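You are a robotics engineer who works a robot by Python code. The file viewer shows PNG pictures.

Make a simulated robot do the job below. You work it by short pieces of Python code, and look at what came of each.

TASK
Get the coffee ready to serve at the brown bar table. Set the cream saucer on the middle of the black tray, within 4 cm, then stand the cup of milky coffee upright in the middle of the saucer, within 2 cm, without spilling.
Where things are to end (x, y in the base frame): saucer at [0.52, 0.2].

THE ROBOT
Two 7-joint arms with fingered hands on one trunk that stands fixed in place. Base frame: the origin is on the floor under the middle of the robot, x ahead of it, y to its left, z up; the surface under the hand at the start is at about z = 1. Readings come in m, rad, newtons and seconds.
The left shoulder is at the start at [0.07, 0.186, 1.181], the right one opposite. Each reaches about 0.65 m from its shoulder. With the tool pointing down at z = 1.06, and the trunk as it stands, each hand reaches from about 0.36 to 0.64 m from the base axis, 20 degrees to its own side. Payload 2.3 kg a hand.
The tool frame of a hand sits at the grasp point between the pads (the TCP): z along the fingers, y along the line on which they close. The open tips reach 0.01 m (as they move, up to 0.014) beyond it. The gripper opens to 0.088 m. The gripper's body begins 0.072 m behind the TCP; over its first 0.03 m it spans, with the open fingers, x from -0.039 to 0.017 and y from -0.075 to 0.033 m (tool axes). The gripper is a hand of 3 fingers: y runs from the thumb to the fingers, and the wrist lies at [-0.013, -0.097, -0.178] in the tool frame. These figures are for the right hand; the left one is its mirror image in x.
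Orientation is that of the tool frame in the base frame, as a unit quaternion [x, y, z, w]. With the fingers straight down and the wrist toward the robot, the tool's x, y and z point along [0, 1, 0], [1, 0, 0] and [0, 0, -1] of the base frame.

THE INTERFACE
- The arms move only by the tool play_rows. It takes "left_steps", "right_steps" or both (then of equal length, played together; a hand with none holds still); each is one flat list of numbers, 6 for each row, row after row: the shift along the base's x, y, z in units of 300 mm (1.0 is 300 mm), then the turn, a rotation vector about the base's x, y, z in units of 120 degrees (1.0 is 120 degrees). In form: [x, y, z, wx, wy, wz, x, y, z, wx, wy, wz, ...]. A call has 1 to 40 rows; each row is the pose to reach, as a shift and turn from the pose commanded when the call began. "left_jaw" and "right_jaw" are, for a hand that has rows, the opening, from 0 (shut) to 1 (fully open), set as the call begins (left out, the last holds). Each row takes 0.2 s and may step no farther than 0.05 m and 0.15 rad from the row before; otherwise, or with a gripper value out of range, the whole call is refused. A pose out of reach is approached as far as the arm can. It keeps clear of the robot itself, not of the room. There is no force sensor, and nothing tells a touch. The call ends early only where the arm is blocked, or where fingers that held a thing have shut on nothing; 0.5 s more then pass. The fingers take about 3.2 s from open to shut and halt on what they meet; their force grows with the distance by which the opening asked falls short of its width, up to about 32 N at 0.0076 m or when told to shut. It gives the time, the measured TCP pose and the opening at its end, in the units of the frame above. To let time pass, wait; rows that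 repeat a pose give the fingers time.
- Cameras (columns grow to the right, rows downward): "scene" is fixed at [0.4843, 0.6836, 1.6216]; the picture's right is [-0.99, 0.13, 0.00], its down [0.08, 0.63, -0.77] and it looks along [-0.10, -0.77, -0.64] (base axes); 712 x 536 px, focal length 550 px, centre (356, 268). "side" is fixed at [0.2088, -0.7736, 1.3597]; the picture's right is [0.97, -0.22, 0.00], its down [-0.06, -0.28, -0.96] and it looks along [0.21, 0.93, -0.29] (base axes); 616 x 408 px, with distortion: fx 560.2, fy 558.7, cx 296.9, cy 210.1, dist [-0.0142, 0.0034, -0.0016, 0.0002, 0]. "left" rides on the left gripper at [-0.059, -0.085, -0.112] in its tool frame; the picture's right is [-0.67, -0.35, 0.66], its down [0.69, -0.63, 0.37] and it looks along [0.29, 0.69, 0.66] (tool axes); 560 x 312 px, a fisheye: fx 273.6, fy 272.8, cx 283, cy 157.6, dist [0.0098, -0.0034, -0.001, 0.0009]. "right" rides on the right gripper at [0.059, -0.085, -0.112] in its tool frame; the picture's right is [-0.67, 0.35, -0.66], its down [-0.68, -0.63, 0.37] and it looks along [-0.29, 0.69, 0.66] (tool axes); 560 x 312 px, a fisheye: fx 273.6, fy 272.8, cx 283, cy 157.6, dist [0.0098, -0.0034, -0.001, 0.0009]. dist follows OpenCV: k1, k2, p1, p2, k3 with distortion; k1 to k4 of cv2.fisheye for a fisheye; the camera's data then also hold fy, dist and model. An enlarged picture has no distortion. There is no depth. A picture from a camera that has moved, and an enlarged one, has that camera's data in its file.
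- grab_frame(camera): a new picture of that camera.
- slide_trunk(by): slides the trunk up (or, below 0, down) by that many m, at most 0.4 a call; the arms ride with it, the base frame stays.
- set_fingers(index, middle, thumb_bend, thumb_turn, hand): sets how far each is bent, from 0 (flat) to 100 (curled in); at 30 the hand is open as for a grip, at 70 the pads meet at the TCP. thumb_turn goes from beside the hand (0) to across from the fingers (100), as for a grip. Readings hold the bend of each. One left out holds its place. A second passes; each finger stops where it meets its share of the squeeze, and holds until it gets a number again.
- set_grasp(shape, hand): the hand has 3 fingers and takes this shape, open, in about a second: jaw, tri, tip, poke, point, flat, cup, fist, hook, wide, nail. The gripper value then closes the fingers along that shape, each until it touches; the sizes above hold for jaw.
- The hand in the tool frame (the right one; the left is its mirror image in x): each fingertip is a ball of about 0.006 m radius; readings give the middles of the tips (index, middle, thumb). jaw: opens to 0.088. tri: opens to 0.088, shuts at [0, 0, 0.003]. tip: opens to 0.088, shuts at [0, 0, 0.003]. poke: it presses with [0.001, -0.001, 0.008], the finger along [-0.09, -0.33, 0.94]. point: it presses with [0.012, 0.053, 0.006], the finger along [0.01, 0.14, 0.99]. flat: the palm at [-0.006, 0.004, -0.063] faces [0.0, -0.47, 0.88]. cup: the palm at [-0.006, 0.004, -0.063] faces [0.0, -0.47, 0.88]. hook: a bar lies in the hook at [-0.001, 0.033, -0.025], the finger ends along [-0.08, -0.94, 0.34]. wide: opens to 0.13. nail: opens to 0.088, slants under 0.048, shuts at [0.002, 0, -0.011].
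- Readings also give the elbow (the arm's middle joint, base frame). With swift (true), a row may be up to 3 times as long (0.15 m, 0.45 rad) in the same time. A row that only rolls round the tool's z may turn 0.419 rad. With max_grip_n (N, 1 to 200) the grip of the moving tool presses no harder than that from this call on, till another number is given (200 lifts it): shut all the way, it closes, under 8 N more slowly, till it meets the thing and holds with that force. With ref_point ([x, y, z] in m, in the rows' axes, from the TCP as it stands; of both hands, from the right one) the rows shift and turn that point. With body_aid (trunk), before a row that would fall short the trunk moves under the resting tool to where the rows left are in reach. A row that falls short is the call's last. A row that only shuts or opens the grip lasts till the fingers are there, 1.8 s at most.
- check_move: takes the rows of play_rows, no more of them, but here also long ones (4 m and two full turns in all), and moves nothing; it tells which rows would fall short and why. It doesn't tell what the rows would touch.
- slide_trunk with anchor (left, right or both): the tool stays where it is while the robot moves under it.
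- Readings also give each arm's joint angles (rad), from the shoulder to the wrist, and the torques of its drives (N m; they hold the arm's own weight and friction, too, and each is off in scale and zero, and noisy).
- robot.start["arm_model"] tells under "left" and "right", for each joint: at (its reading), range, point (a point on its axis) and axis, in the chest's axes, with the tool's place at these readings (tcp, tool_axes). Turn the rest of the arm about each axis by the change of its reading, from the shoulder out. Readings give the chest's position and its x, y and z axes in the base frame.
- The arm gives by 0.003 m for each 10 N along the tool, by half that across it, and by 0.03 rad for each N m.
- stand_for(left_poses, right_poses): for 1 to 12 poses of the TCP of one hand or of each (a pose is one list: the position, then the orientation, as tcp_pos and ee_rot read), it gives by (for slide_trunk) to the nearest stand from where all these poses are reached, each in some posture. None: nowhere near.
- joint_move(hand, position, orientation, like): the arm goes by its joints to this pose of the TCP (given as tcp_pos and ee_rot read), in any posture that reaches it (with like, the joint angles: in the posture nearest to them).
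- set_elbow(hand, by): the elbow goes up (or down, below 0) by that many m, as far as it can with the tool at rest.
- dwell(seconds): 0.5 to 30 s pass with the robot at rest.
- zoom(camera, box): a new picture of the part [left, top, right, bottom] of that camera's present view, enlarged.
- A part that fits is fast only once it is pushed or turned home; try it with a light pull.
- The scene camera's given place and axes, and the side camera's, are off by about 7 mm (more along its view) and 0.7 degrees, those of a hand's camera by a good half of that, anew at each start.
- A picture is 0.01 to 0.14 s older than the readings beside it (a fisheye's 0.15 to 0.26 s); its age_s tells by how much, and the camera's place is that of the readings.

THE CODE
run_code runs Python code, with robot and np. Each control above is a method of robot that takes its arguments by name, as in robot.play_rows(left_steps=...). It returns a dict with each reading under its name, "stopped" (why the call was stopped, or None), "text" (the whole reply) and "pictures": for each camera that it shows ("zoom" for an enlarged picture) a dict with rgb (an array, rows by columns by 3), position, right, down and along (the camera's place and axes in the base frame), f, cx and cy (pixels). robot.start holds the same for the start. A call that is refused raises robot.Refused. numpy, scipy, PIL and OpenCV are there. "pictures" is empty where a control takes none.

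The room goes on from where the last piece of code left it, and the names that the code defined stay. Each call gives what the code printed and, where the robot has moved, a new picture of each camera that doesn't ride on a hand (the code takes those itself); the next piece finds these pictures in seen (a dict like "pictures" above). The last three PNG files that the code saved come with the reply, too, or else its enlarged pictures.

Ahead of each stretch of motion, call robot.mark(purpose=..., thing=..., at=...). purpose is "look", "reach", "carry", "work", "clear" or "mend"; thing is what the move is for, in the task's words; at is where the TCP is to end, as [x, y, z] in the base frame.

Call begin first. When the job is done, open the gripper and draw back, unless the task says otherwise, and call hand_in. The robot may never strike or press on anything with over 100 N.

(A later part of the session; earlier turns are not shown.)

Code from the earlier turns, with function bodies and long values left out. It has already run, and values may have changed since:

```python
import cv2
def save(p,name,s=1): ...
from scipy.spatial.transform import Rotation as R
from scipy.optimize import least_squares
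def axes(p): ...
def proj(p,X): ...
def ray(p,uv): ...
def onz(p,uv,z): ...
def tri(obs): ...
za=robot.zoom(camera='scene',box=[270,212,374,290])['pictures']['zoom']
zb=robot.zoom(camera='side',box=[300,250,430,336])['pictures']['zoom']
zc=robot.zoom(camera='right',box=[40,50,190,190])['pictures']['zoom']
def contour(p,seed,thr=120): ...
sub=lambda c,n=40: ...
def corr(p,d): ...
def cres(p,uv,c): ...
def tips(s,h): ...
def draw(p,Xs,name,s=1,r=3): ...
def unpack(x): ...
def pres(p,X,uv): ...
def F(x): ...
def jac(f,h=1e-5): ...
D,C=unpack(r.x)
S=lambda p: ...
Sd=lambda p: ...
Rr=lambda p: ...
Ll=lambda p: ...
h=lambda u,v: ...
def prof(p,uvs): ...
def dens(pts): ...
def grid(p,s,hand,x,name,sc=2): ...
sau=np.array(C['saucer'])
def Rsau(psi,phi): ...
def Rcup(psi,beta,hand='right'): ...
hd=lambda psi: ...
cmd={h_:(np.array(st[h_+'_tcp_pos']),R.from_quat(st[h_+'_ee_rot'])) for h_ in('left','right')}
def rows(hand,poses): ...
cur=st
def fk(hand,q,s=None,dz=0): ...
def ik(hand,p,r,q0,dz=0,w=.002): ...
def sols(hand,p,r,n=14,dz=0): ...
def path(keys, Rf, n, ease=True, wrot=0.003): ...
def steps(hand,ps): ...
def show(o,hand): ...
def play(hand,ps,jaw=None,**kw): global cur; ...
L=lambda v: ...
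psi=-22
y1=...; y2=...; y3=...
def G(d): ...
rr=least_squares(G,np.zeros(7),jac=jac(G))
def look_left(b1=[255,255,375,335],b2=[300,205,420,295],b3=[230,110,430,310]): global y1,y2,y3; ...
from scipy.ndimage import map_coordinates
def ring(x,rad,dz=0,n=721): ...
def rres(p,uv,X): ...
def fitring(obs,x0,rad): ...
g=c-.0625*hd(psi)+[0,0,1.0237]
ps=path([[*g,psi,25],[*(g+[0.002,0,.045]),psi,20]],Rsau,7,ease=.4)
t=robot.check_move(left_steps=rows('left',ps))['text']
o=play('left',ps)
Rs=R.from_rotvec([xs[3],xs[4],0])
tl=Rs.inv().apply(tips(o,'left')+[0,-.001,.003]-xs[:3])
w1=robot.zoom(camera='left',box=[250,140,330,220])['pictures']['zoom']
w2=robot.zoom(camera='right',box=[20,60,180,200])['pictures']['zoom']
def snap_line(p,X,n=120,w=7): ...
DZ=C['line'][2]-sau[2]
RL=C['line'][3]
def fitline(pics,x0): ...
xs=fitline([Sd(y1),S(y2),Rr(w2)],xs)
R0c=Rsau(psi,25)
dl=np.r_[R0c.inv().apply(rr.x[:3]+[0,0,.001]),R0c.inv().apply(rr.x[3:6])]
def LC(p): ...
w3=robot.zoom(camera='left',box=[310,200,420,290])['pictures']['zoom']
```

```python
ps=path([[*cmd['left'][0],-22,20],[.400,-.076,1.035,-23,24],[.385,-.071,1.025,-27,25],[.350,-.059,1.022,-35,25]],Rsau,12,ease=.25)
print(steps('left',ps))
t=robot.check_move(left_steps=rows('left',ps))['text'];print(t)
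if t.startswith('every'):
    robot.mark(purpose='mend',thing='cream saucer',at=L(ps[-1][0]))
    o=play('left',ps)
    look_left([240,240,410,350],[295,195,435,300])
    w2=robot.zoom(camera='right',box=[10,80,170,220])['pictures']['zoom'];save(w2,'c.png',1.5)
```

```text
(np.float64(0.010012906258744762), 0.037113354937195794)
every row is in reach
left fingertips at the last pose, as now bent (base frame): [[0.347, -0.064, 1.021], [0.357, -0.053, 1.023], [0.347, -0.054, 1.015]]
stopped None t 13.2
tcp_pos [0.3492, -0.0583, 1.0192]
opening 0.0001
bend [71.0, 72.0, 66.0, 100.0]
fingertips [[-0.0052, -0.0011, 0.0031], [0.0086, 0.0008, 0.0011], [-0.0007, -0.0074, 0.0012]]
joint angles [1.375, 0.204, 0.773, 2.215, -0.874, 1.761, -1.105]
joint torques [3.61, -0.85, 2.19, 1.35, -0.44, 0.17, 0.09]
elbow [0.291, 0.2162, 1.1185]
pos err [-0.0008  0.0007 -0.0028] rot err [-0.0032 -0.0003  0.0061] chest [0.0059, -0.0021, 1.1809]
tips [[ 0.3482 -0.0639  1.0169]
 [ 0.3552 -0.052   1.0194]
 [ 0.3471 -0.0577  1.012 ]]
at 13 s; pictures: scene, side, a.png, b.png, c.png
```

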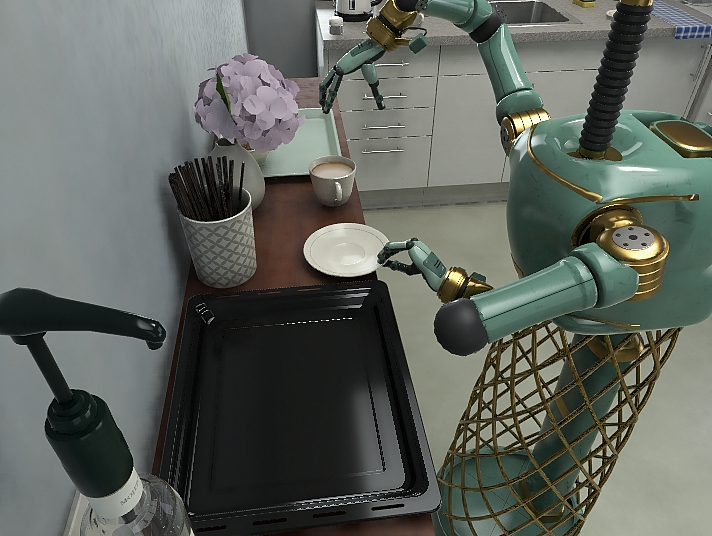

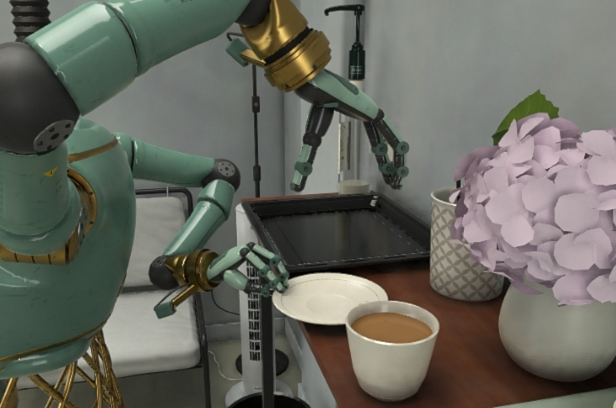

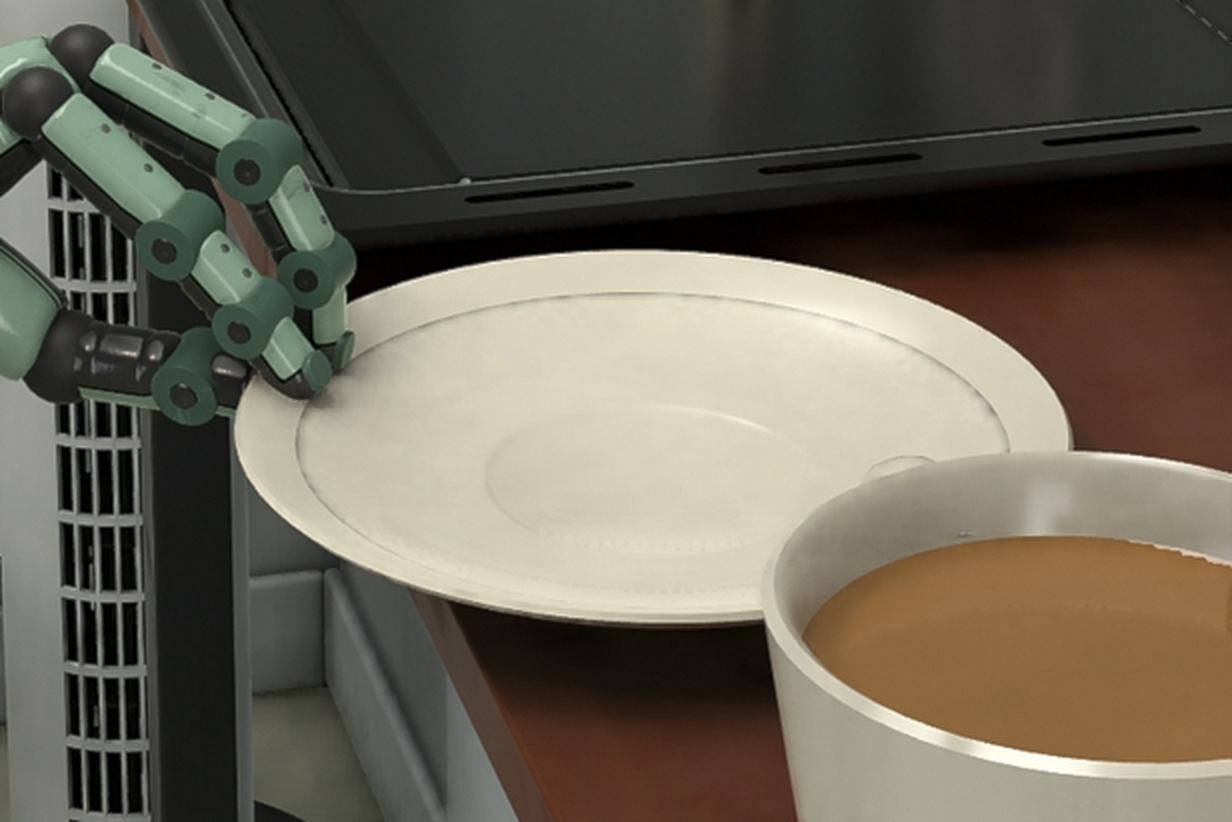

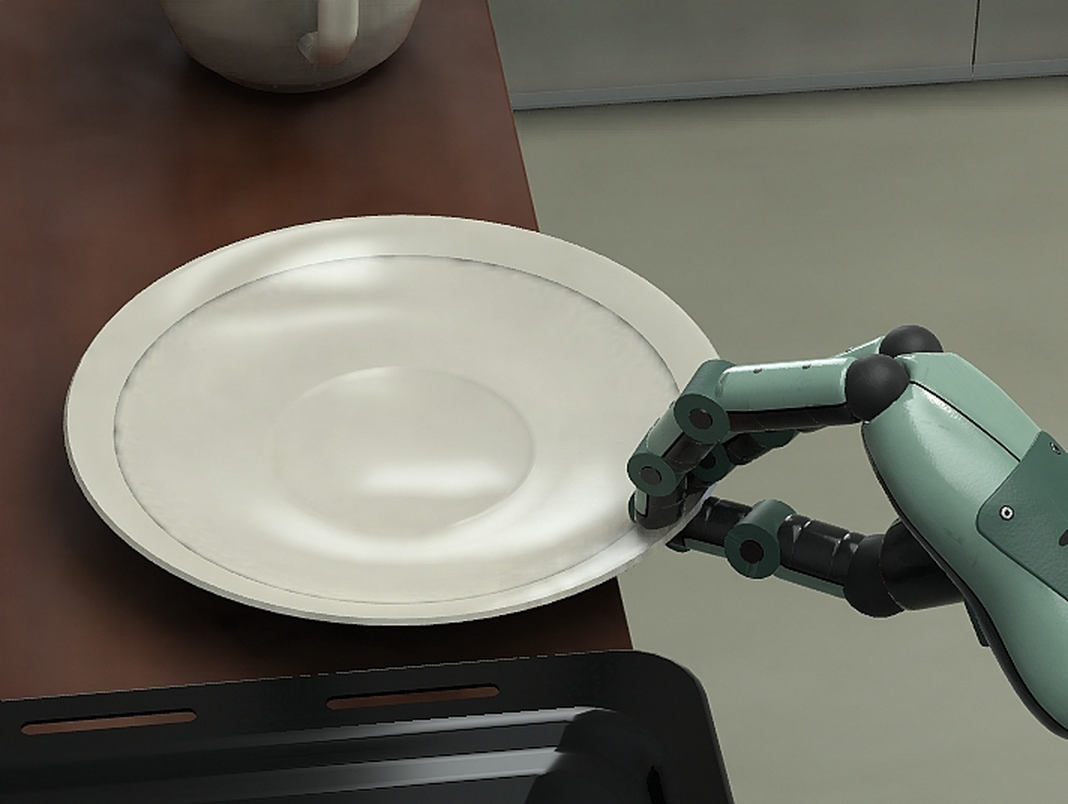

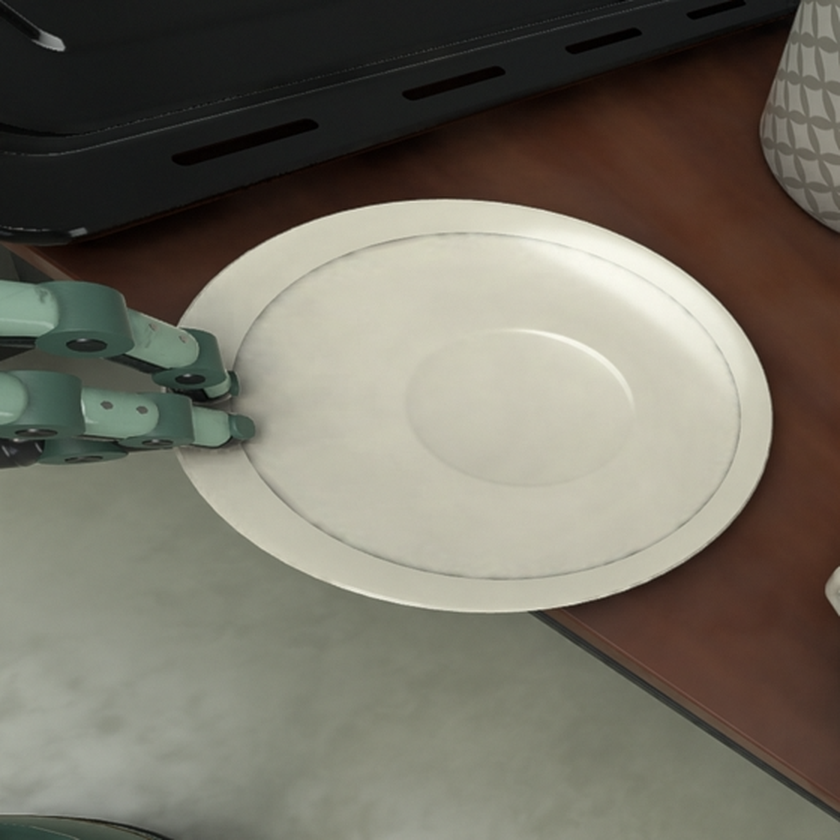

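```python
xs=fitring([(Sd(y1),np.array([(234,425),(400,283),(640,249),(900,291),(1070,430),(400,582),(640,624)])/2),
            (S(y2),np.array([(64,420),(200,260),(400,214),(600,257),(400,625),(200,585)])/1.5)],[.405,-.105,1.022,0,0],sau[3])
xs=fitline([Sd(y1),S(y2),Rr(w2)],xs)
d=xs[:2]-cmd['left'][0][:2];print(np.linalg.norm(d),np.degrees(np.arctan2(d[1],d[0])))
save(y3,'a.png',1.5)
```

```text
centre [ 0.4102 -0.0987  1.0218] tilt deg 0.3 toward -111.0 res mm 0.25
n [71, 102, 113] centre [ 0.4109 -0.099   1.0212] tilt 0.2 toward -10.0 res 0.25
0.0729147057524596 -33.316934806074656
at 13 s; pictures: a.png
```

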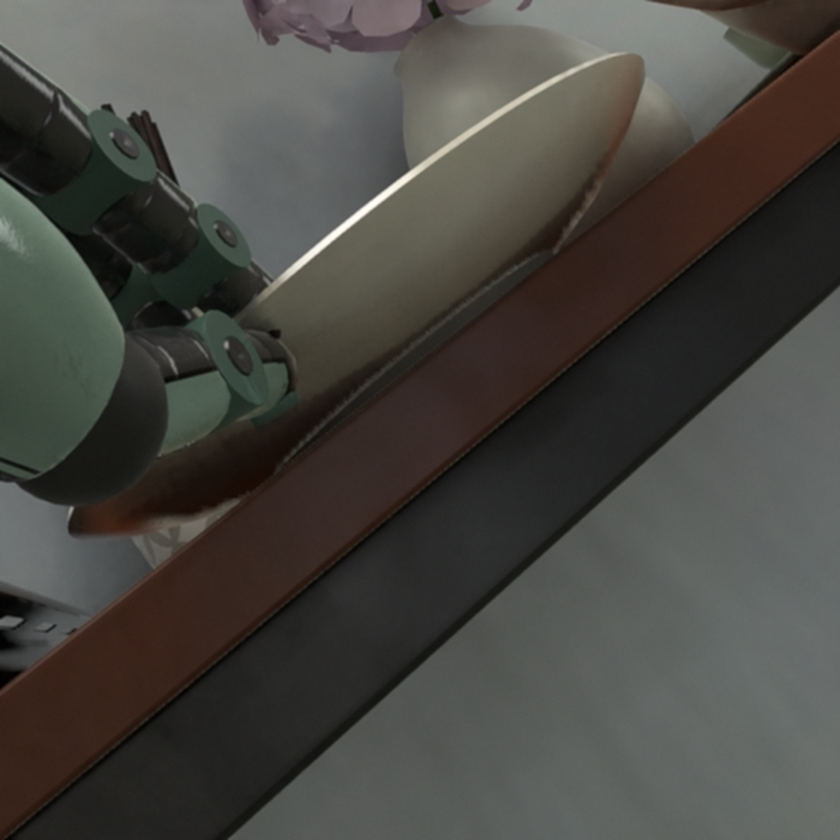

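```python
p1=np.array([.341,-.058,1.022]);r35=Rsau(-35,25)
c2=np.r_[xs[:2]+(p1-cmd['left'][0])[:2],0];psi=-33.5
g2=c2-.0505*hd(psi)+[0,0,1.022];rg2=Rsau(psi,25)
t=robot.check_move(left_steps=rows('left',[(p1,r35),(g2,rg2)]))['text'];print(t,g2)
if t.startswith('every'):
    robot.mark(purpose='mend',thing='cream saucer',at=L(g2))
    o=play('left',[((p1+cmd['left'][0])/2,r35),(p1,r35)])
    o=play('left',[(p1,r35)],jaw=.41)
    o=play('left',path([[*p1,-35,25],[*g2,psi,25]],Rsau,4,ease=.3))
    look_left([230,240,400,350],[295,195,435,300])
    w2=robot.zoom(camera='right',box=[10,80,170,220])['pictures']['zoom']
    xs=fitline([Sd(y1),S(y2),Rr(w2)],[*c2[:2],1.0212,0,0])
```

```text
every row is in reach
left fingertips at the last pose, as now bent (base frame): [[0.357, -0.075, 1.02], [0.364, -0.062, 1.021], [0.355, -0.068, 1.013]] [ 0.3598 -0.0702  1.022 ]
stopped None t 14.0
tcp_pos [0.3394, -0.0562, 1.0198]
opening 0.0001
bend [71.0, 72.0, 66.0, 100.0]
fingertips [[-0.0052, -0.0011, 0.0031], [0.0086, 0.0008, 0.0011], [-0.0007, -0.0074, 0.0012]]
joint angles [1.333, 0.222, 0.789, 2.241, -0.913, 1.765, -1.159]
joint torques [3.89, -0.77, 2.17, 1.11, -0.38, 0.05, 0.15]
elbow [0.2863, 0.2213, 1.1125]
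pos err [-0.0016  0.0018 -0.0022] rot err [-0.003   0.0017  0.0044] chest [0.0057, -0.002, 1.1807]
tips [[ 0.3384 -0.0618  1.0175]
 [ 0.3454 -0.0499  1.02  ]
 [ 0.3373 -0.0556  1.0126]]
stopped None t 15.3
tcp_pos [0.3392, -0.0565, 1.0197]
opening 0.0345
bend [54.0, 54.0, 55.0, 100.0]
fingertips [[-0.0052, 0.0236, 0.0036], [0.0094, 0.0233, 0.0025], [-0.0007, -0.0254, 0.0029]]
joint angles [1.335, 0.222, 0.789, 2.243, -0.911, 1.763, -1.157]
joint torques [4.19, -0.23, 2.38, 0.92, -0.45, 0.2, 0.1]
elbow [0.2863, 0.2213, 1.1125]
pos err [-0.0018  0.0015 -0.0023] rot err [-0.003   0.0017  0.0044] chest [0.0054, -0.0021, 1.1807]
tips [[ 0.3471 -0.0683  1.0396]
 [ 0.3545 -0.0556  1.0397]
 [ 0.3321 -0.0525  0.9955]]
stopped None t 16.5
tcp_pos [0.3578, -0.0683, 1.0214]
opening 0.0343
bend [54.0, 54.0, 54.0, 100.0]
fingertips [[-0.0046, 0.0244, 0.0039], [0.0094, 0.0233, 0.0025], [-0.0007, -0.0254, 0.0029]]
joint angles [1.346, 0.19, 0.843, 2.157, -0.845, 1.719, -1.131]
joint torques [4.29, -0.47, 2.46, 1.09, -0.43, 0.27, 0.08]
elbow [0.2892, 0.2122, 1.1146]
pos err [-0.002   0.0019 -0.0006] rot err [ 0.0002 -0.0027 -0.0015] chest [0.0056, -0.0023, 1.1807]
tips [[ 0.3667 -0.0798  1.0419]
 [ 0.373  -0.0672  1.0415]
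 [ 0.3507 -0.0644  0.9971]]
n [73, 103, 108] centre [ 0.4005 -0.0978  1.0213] tilt 0.2 toward 14.0 res 0.15
at 17 s; pictures: scene, side, a.png, b.png, c.png
```

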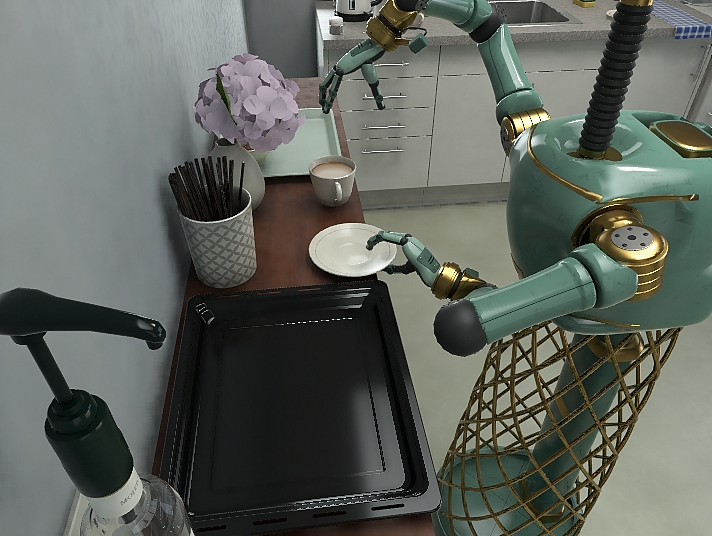

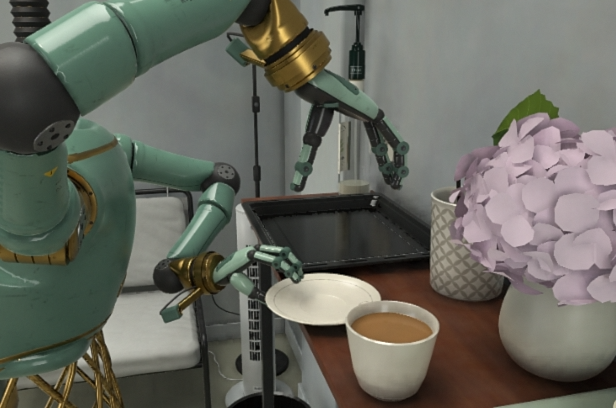

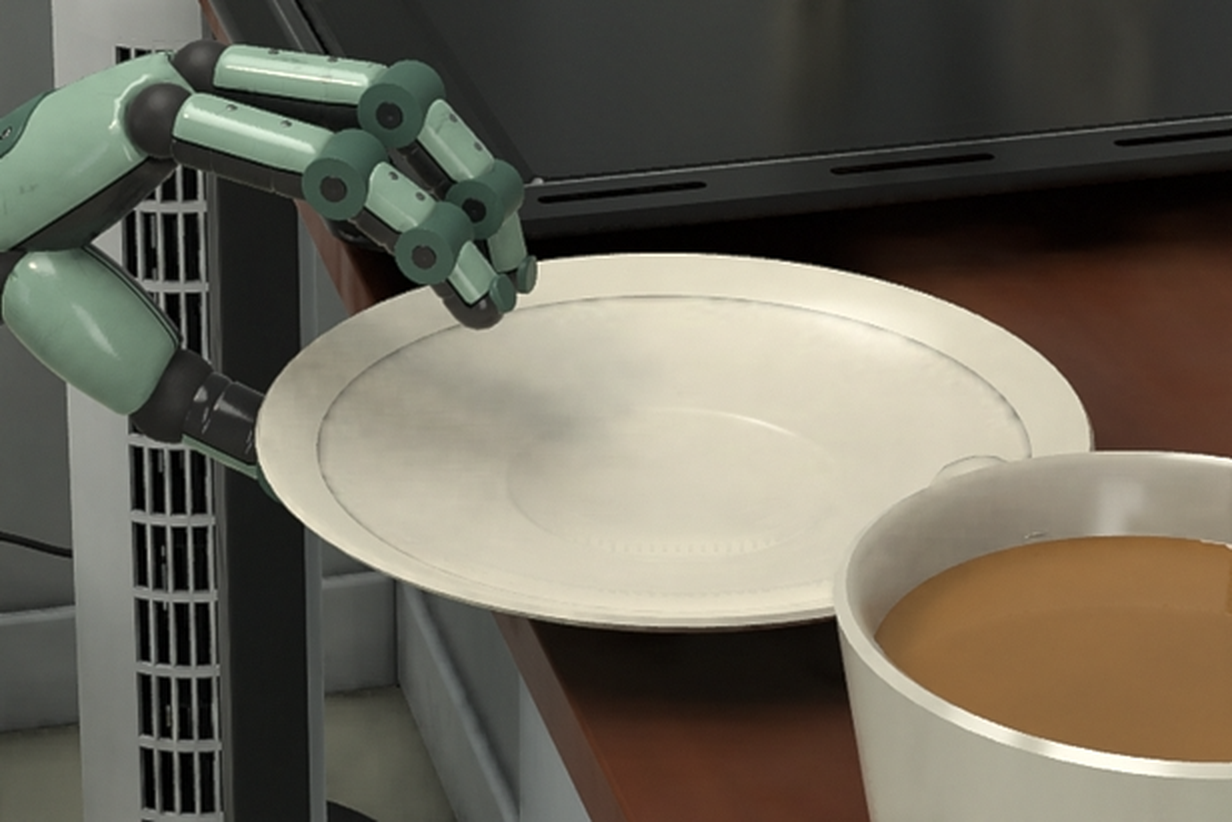

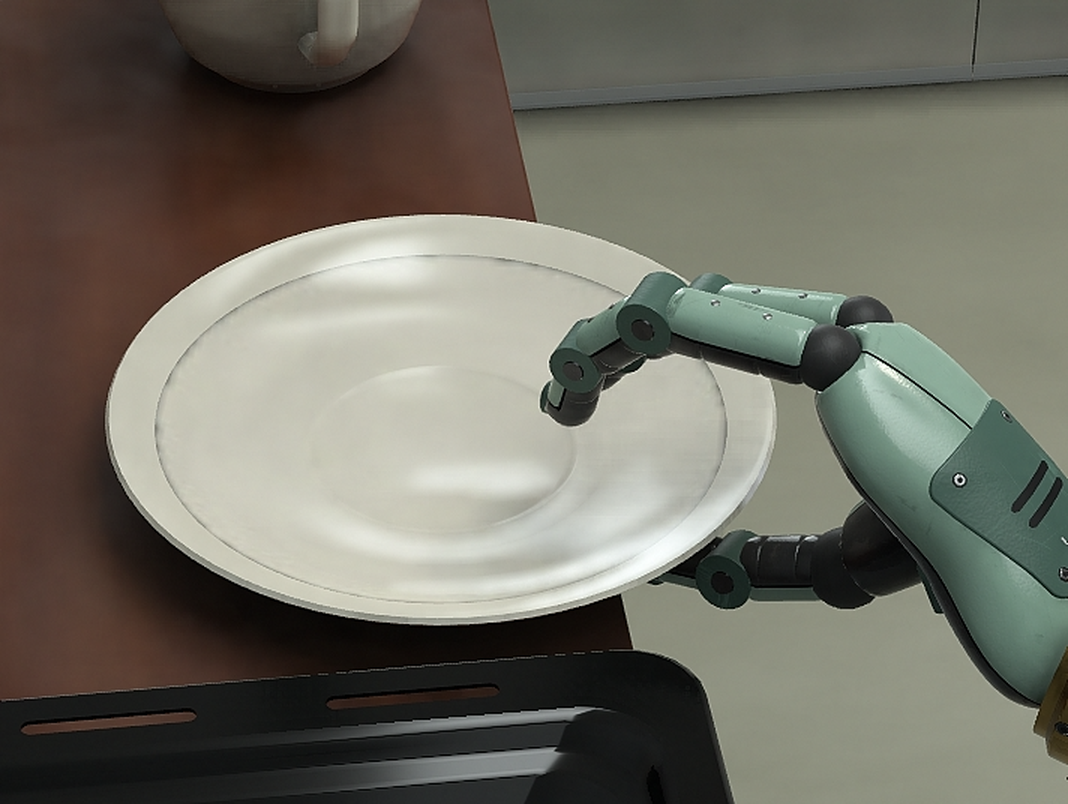

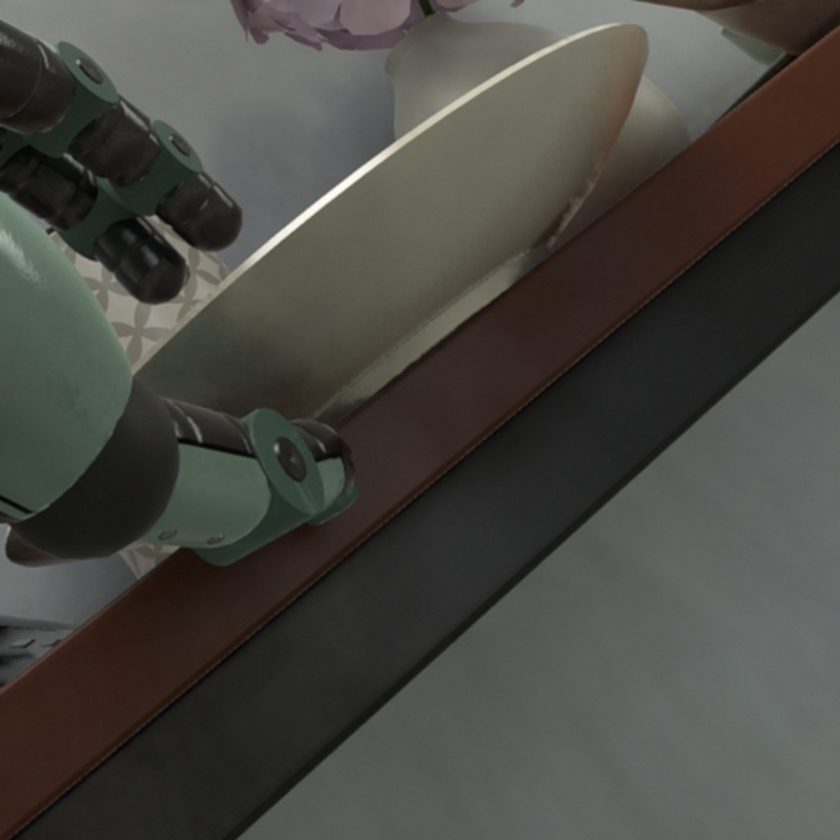

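```python
g3=g2+[0,0,.003]+.001*hd(psi)
o=play('left',[(g3,rg2)])
cur=o=robot.set_fingers(index=74,middle=74,hand='left');show(o,'left')
look_left([230,240,400,350],[295,195,435,300],[210,110,370,270])
w2=robot.zoom(camera='right',box=[10,80,170,220])['pictures']['zoom']
xs=fitline([Sd(y1),S(y2),Rr(w2)],xs)
```

```text
stopped None t 17.0
tcp_pos [0.359, -0.07, 1.024]
opening 0.0343
bend [54.0, 54.0, 54.0, 100.0]
fingertips [[-0.0046, 0.0244, 0.0039], [0.0094, 0.0233, 0.0025], [-0.0007, -0.0254, 0.0029]]
joint angles [1.354, 0.192, 0.848, 2.168, -0.836, 1.717, -1.134]
joint torques [4.46, 0.05, 2.56, 1.07, -0.48, 0.26, 0.09]
elbow [0.2904, 0.2139, 1.1194]
pos err [-0.0017  0.0007 -0.001 ] rot err [ 0.0002 -0.0027 -0.0015] chest [0.0056, -0.0023, 1.1807]
tips [[ 0.3679 -0.0815  1.0445]
 [ 0.3742 -0.0689  1.0441]
 [ 0.3519 -0.0661  0.9997]]
stopped None t 18.1
tcp_pos [0.3589, -0.07, 1.0239]
opening 0.0088
bend [74.0, 74.0, 57.0, 100.0]
fingertips [[-0.0041, -0.0019, -0.0006], [0.008, -0.001, -0.0034], [-0.0007, -0.0254, 0.0029]]
joint angles [1.354, 0.192, 0.848, 2.168, -0.836, 1.717, -1.134]
joint torques [4.49, -0.17, 2.56, 0.98, -0.46, 0.25, 0.08]
elbow [0.2904, 0.2139, 1.1194]
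pos err [-0.0018  0.0007 -0.0011] rot err [-0.0005 -0.0037  0.0017] chest [0.0056, -0.0023, 1.1807]
tips [[ 0.3555 -0.0727  1.0224]
 [ 0.3604 -0.0614  1.0244]
 [ 0.3518 -0.0661  0.9996]]
n [70, 100, 108] centre [ 0.4006 -0.098   1.0212] tilt 0.2 toward 1.0 res 0.14
at 18 s; pictures: scene, side, a.png, b.png, c.png
```

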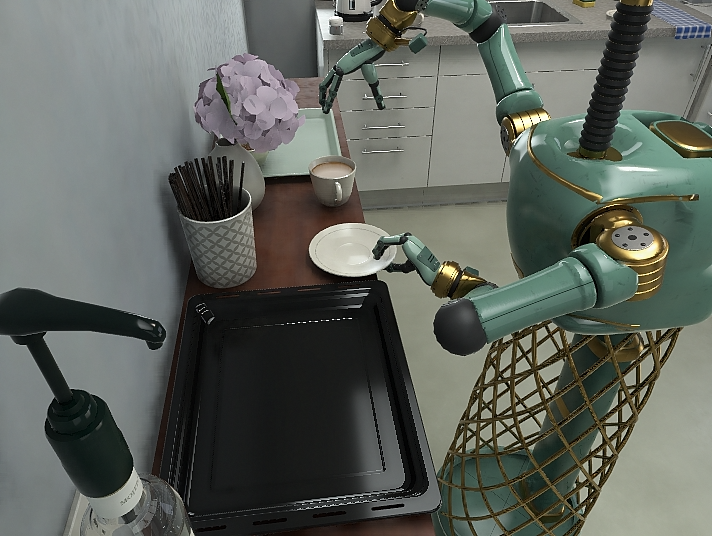

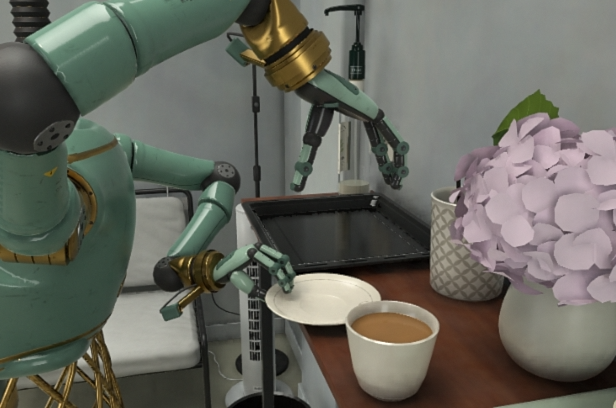

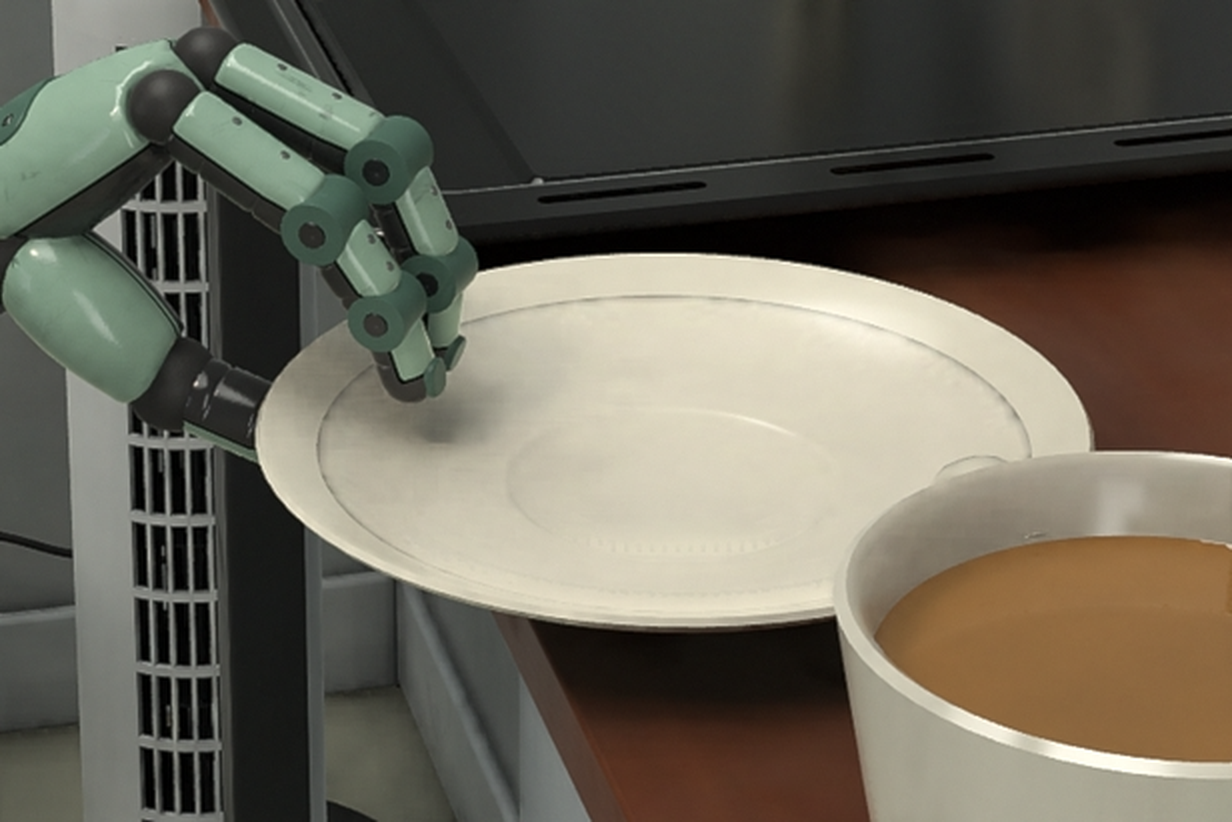

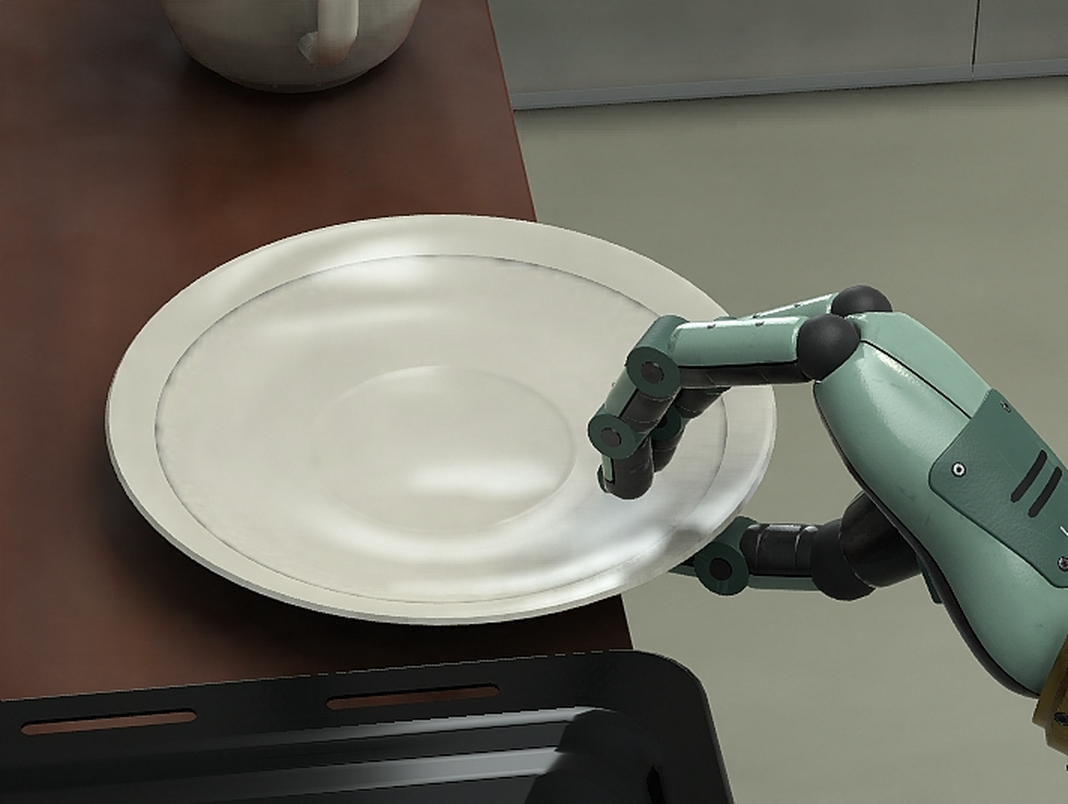

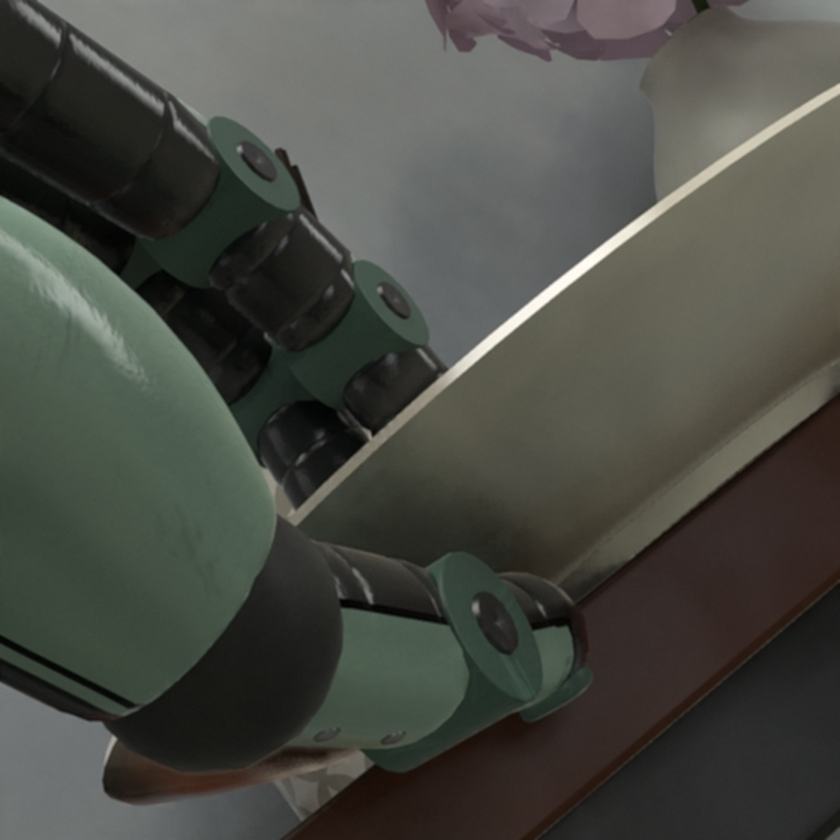

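```python
cur=o=robot.set_fingers(index=82,middle=81,thumb_bend=62,hand='left');show(o,'left')
look_left([230,240,400,350],[295,195,435,300],[210,110,370,270])
w2=robot.zoom(camera='right',box=[10,80,170,220])['pictures']['zoom']
xs=fitline([Sd(y1),S(y2),Rr(w2)],xs)
```

```text
stopped None t 19.2
tcp_pos [0.3591, -0.0699, 1.0235]
opening 0.0018
bend [78.0, 84.0, 62.0, 100.0]
fingertips [[-0.0044, -0.0069, -0.0083], [0.007, -0.0109, -0.0215], [-0.0017, -0.0182, 0.003]]
joint angles [1.354, 0.192, 0.848, 2.169, -0.834, 1.717, -1.136]
joint torques [4.76, -0.48, 3.2, 1.0, -0.78, 0.44, 0.08]
elbow [0.2904, 0.2139, 1.1194]
pos err [-0.0016  0.0008 -0.0015] rot err [ 0.0002 -0.0027 -0.0015] chest [0.006, -0.0022, 1.1807]
tips [[ 0.348  -0.0678  1.0207]
 [ 0.3429 -0.0507  1.0227]
 [ 0.3541 -0.0686  1.0057]]
n [45, 87, 103] centre [ 0.4036 -0.0897  1.0292] tilt 13.2 toward 96.0 res 0.45
at 19 s; pictures: scene, side, a.png, b.png, c.png
```

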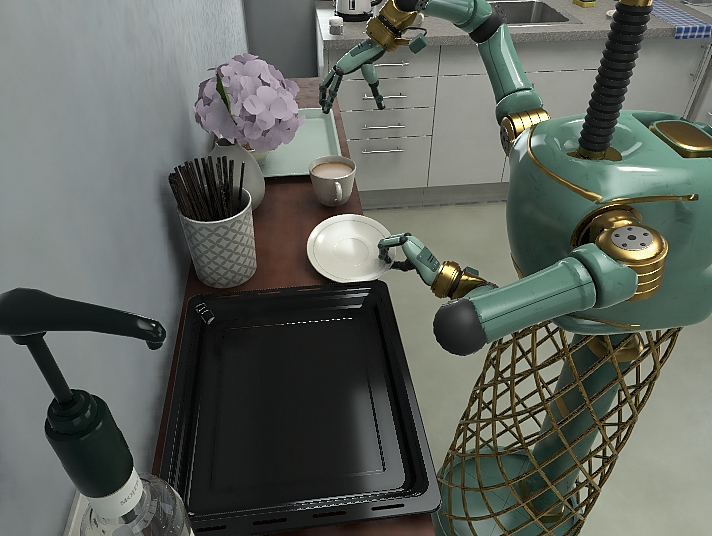

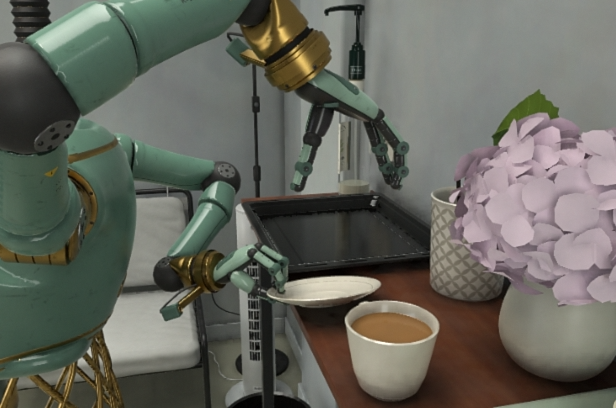

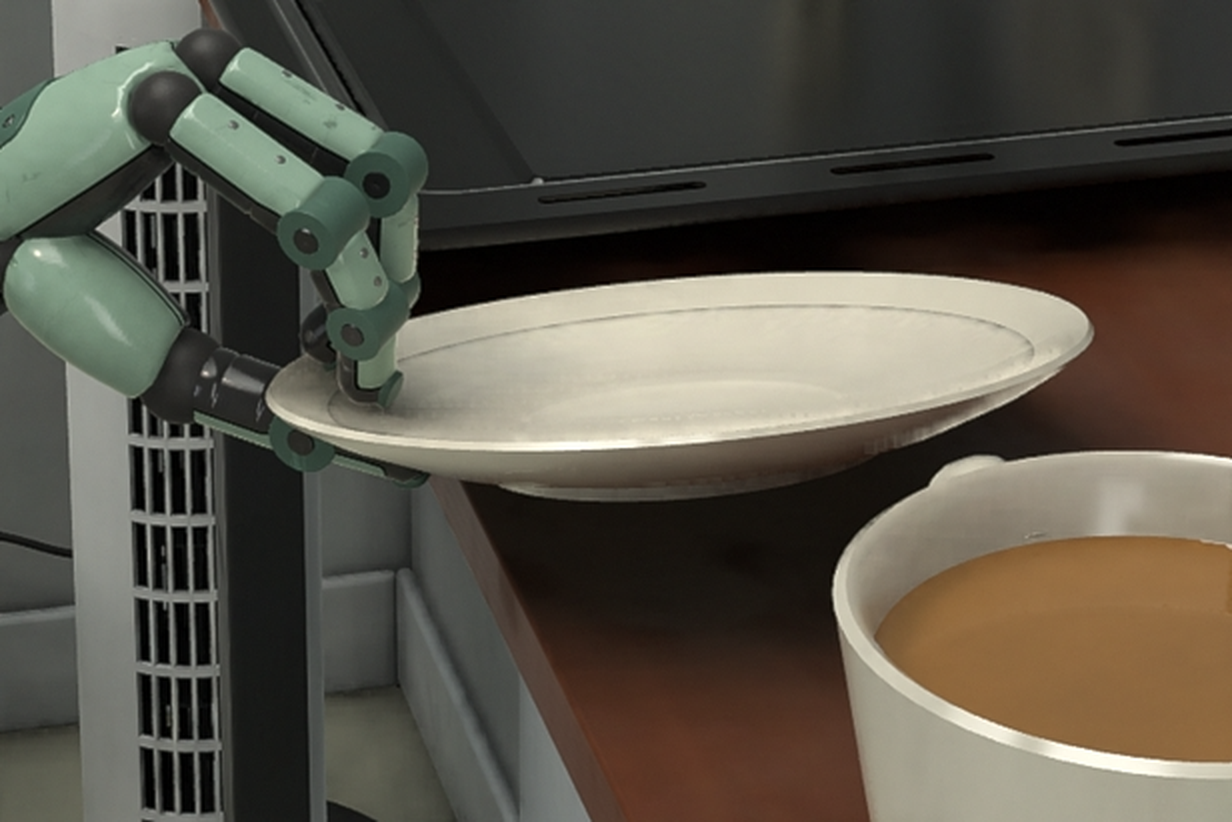

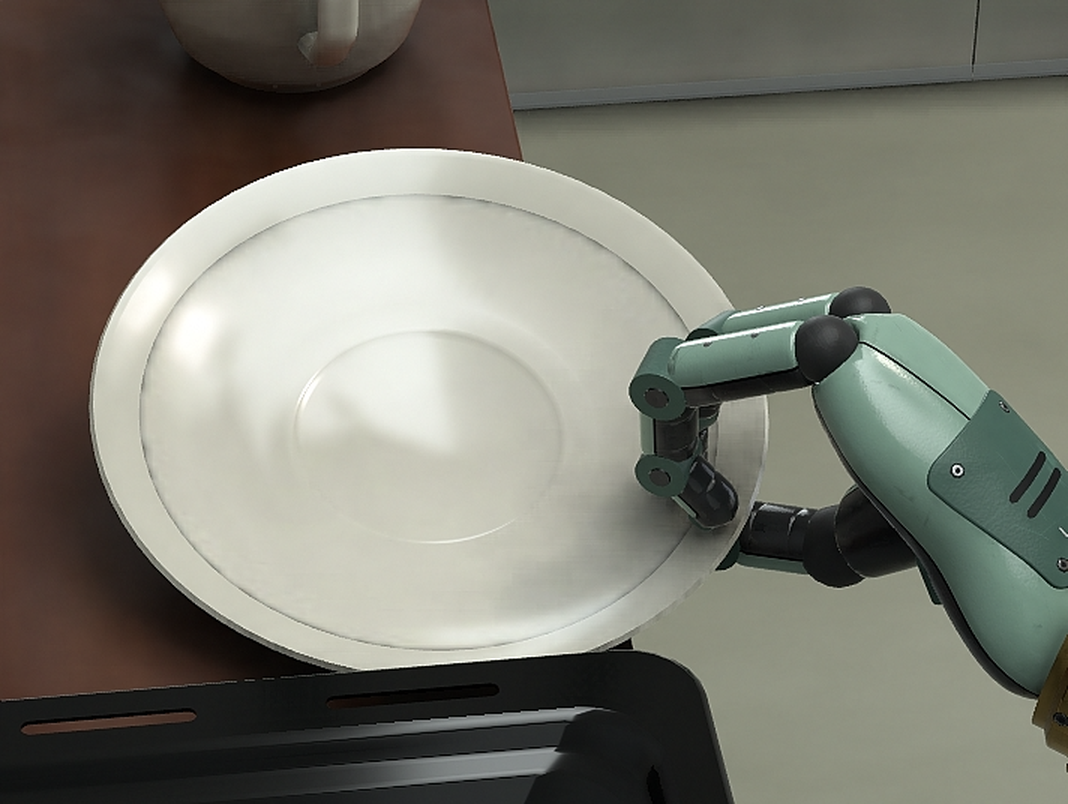

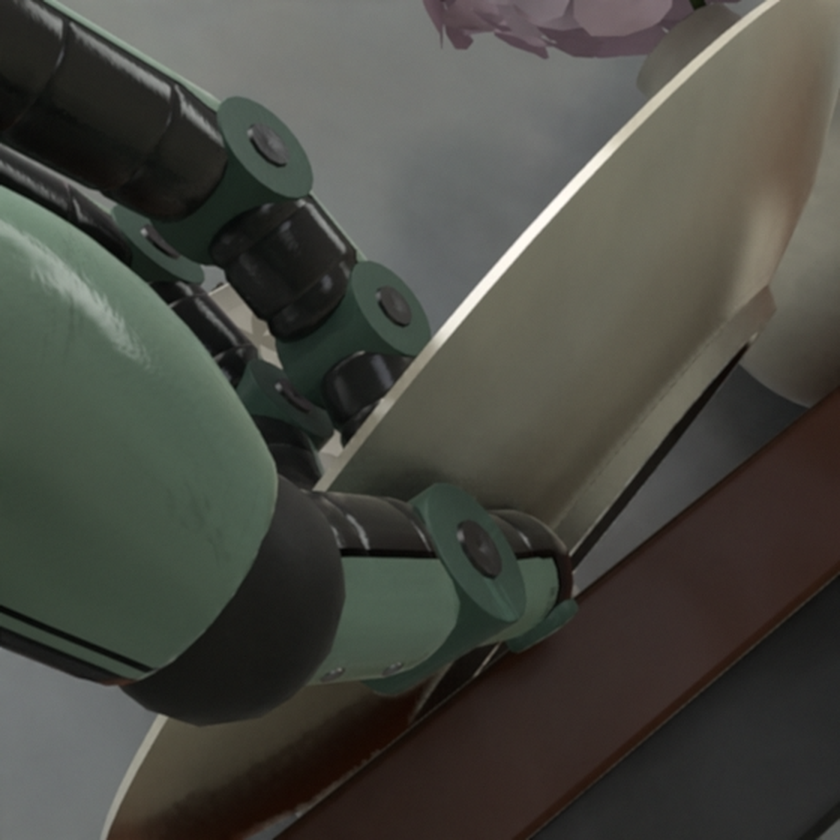

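```python
def Rs3(psi,phi,roll): return R.from_rotvec(np.radians(roll)*hd(psi))*Rsau(psi,phi)
def rel(xs):
    p,r=cmd['left'];return r.inv().apply(xs[:3]-p),r.inv().apply(R.from_rotvec([xs[3],xs[4],0]).apply([0,0,1]))
def pred(rl,pose=None):
    p,r=pose or cmd['left'];n=r.apply(rl[1]);ax=np.cross([0,0,1],n);ax=ax/np.linalg.norm(ax)*np.arccos(n[2]);return np.r_[p+r.apply(rl[0]),ax[:2]]
xs=fitline([Sd(y1),S(y2),Rr(w2)],xs);rl0=rel(xs);print(rl0)
ps=path([[*g3,psi,25,0],[*(g3+[.002,-.003,.018]),psi,26,4],[*(g3+[.022,-.003,.045]),psi,29,9]],Rs3,8,ease=.35,wrot=.001)
for q in ps:
    x=pred(rl0,q);print(x,ring(x,.0793)[:,1].max().round(4),ring(x,.039,-.0212)[:,2].min().round(4))
t=robot.check_move(left_steps=rows('left',ps))['text'];print(t)
if t.startswith('every'):
    robot.mark(purpose='carry',thing='cream saucer',at=[.47,.2,1.035])
    o=play('left',ps)
    look_left([240,215,410,325],[285,175,425,280],[210,110,370,270])
    w2=robot.zoom(camera='right',box=[10,50,180,210])['pictures']['zoom']
    xs=fitline([Sd(y1),S(y2),Rr(w2)],pred(rl0));xs=fitline([Sd(y1),S(y2),Rr(w2)],xs);print(rel(xs))
```

```text
n [54, 103, 103] centre [ 0.4036 -0.0897  1.0297] tilt 13.7 toward 97.0 res 0.53
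(array([0.0079, 0.0238, 0.0399]), array([ 0.1795,  0.8152, -0.5506]))
[ 0.4036 -0.0903  1.0322 -0.2278 -0.034 ] -0.013 1.0027
[ 0.4041 -0.0918  1.0386 -0.2032 -0.0434] -0.0141 1.0098
[ 0.4053 -0.0929  1.0465 -0.1731 -0.0527] -0.0148 1.0186
[ 0.4077 -0.093   1.0538 -0.1449 -0.0586] -0.0146 1.0268
[ 0.4121 -0.0931  1.0607 -0.1173 -0.0618] -0.0143 1.0346
[ 0.4181 -0.0931  1.0669 -0.0919 -0.062 ] -0.0141 1.0416
[ 0.4235 -0.0931  1.0712 -0.074  -0.0601] -0.014 1.0464
[ 0.4256 -0.0931  1.0727 -0.0677 -0.0589] -0.014 1.0481
every row is in reach
left fingertips at the last pose, as now bent (base frame): [[0.369, -0.07, 1.067], [0.364, -0.054, 1.071], [0.376, -0.069, 1.052]]
stopped None t 21.3
tcp_pos [0.3803, -0.0737, 1.0674]
opening 0.0024
bend [78.0, 85.0, 62.0, 99.0]
fingertips [[-0.0049, -0.0067, -0.0091], [0.0082, -0.0128, -0.0222], [-0.0039, -0.0188, 0.0039]]
joint angles [1.588, 0.232, 0.976, 2.286, -0.546, 1.597, -1.281]
joint torques [5.63, 0.55, 3.37, 0.28, -0.87, 0.39, 0.11]
elbow [0.2981, 0.2201, 1.1743]
pos err [-0.0024  0.     -0.0026] rot err [-0.0005  0.0013 -0.0022] chest [0.0062, -0.0024, 1.1807]
tips [[ 0.3684 -0.0713  1.0652]
 [ 0.3635 -0.0527  1.0683]
 [ 0.375  -0.0714  1.0487]]
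n [64, 93, 99] centre [ 0.4274 -0.0897  1.0699] tilt 15.5 toward 77.0 res 0.22
n [64, 97, 99] centre [ 0.4275 -0.0897  1.0699] tilt 15.4 toward 77.0 res 0.25
(array([0.0112, 0.0207, 0.0413]), array([ 0.3967,  0.753 , -0.5249]))
at 21 s; pictures: scene, side, a.png, b.png, c.png
```

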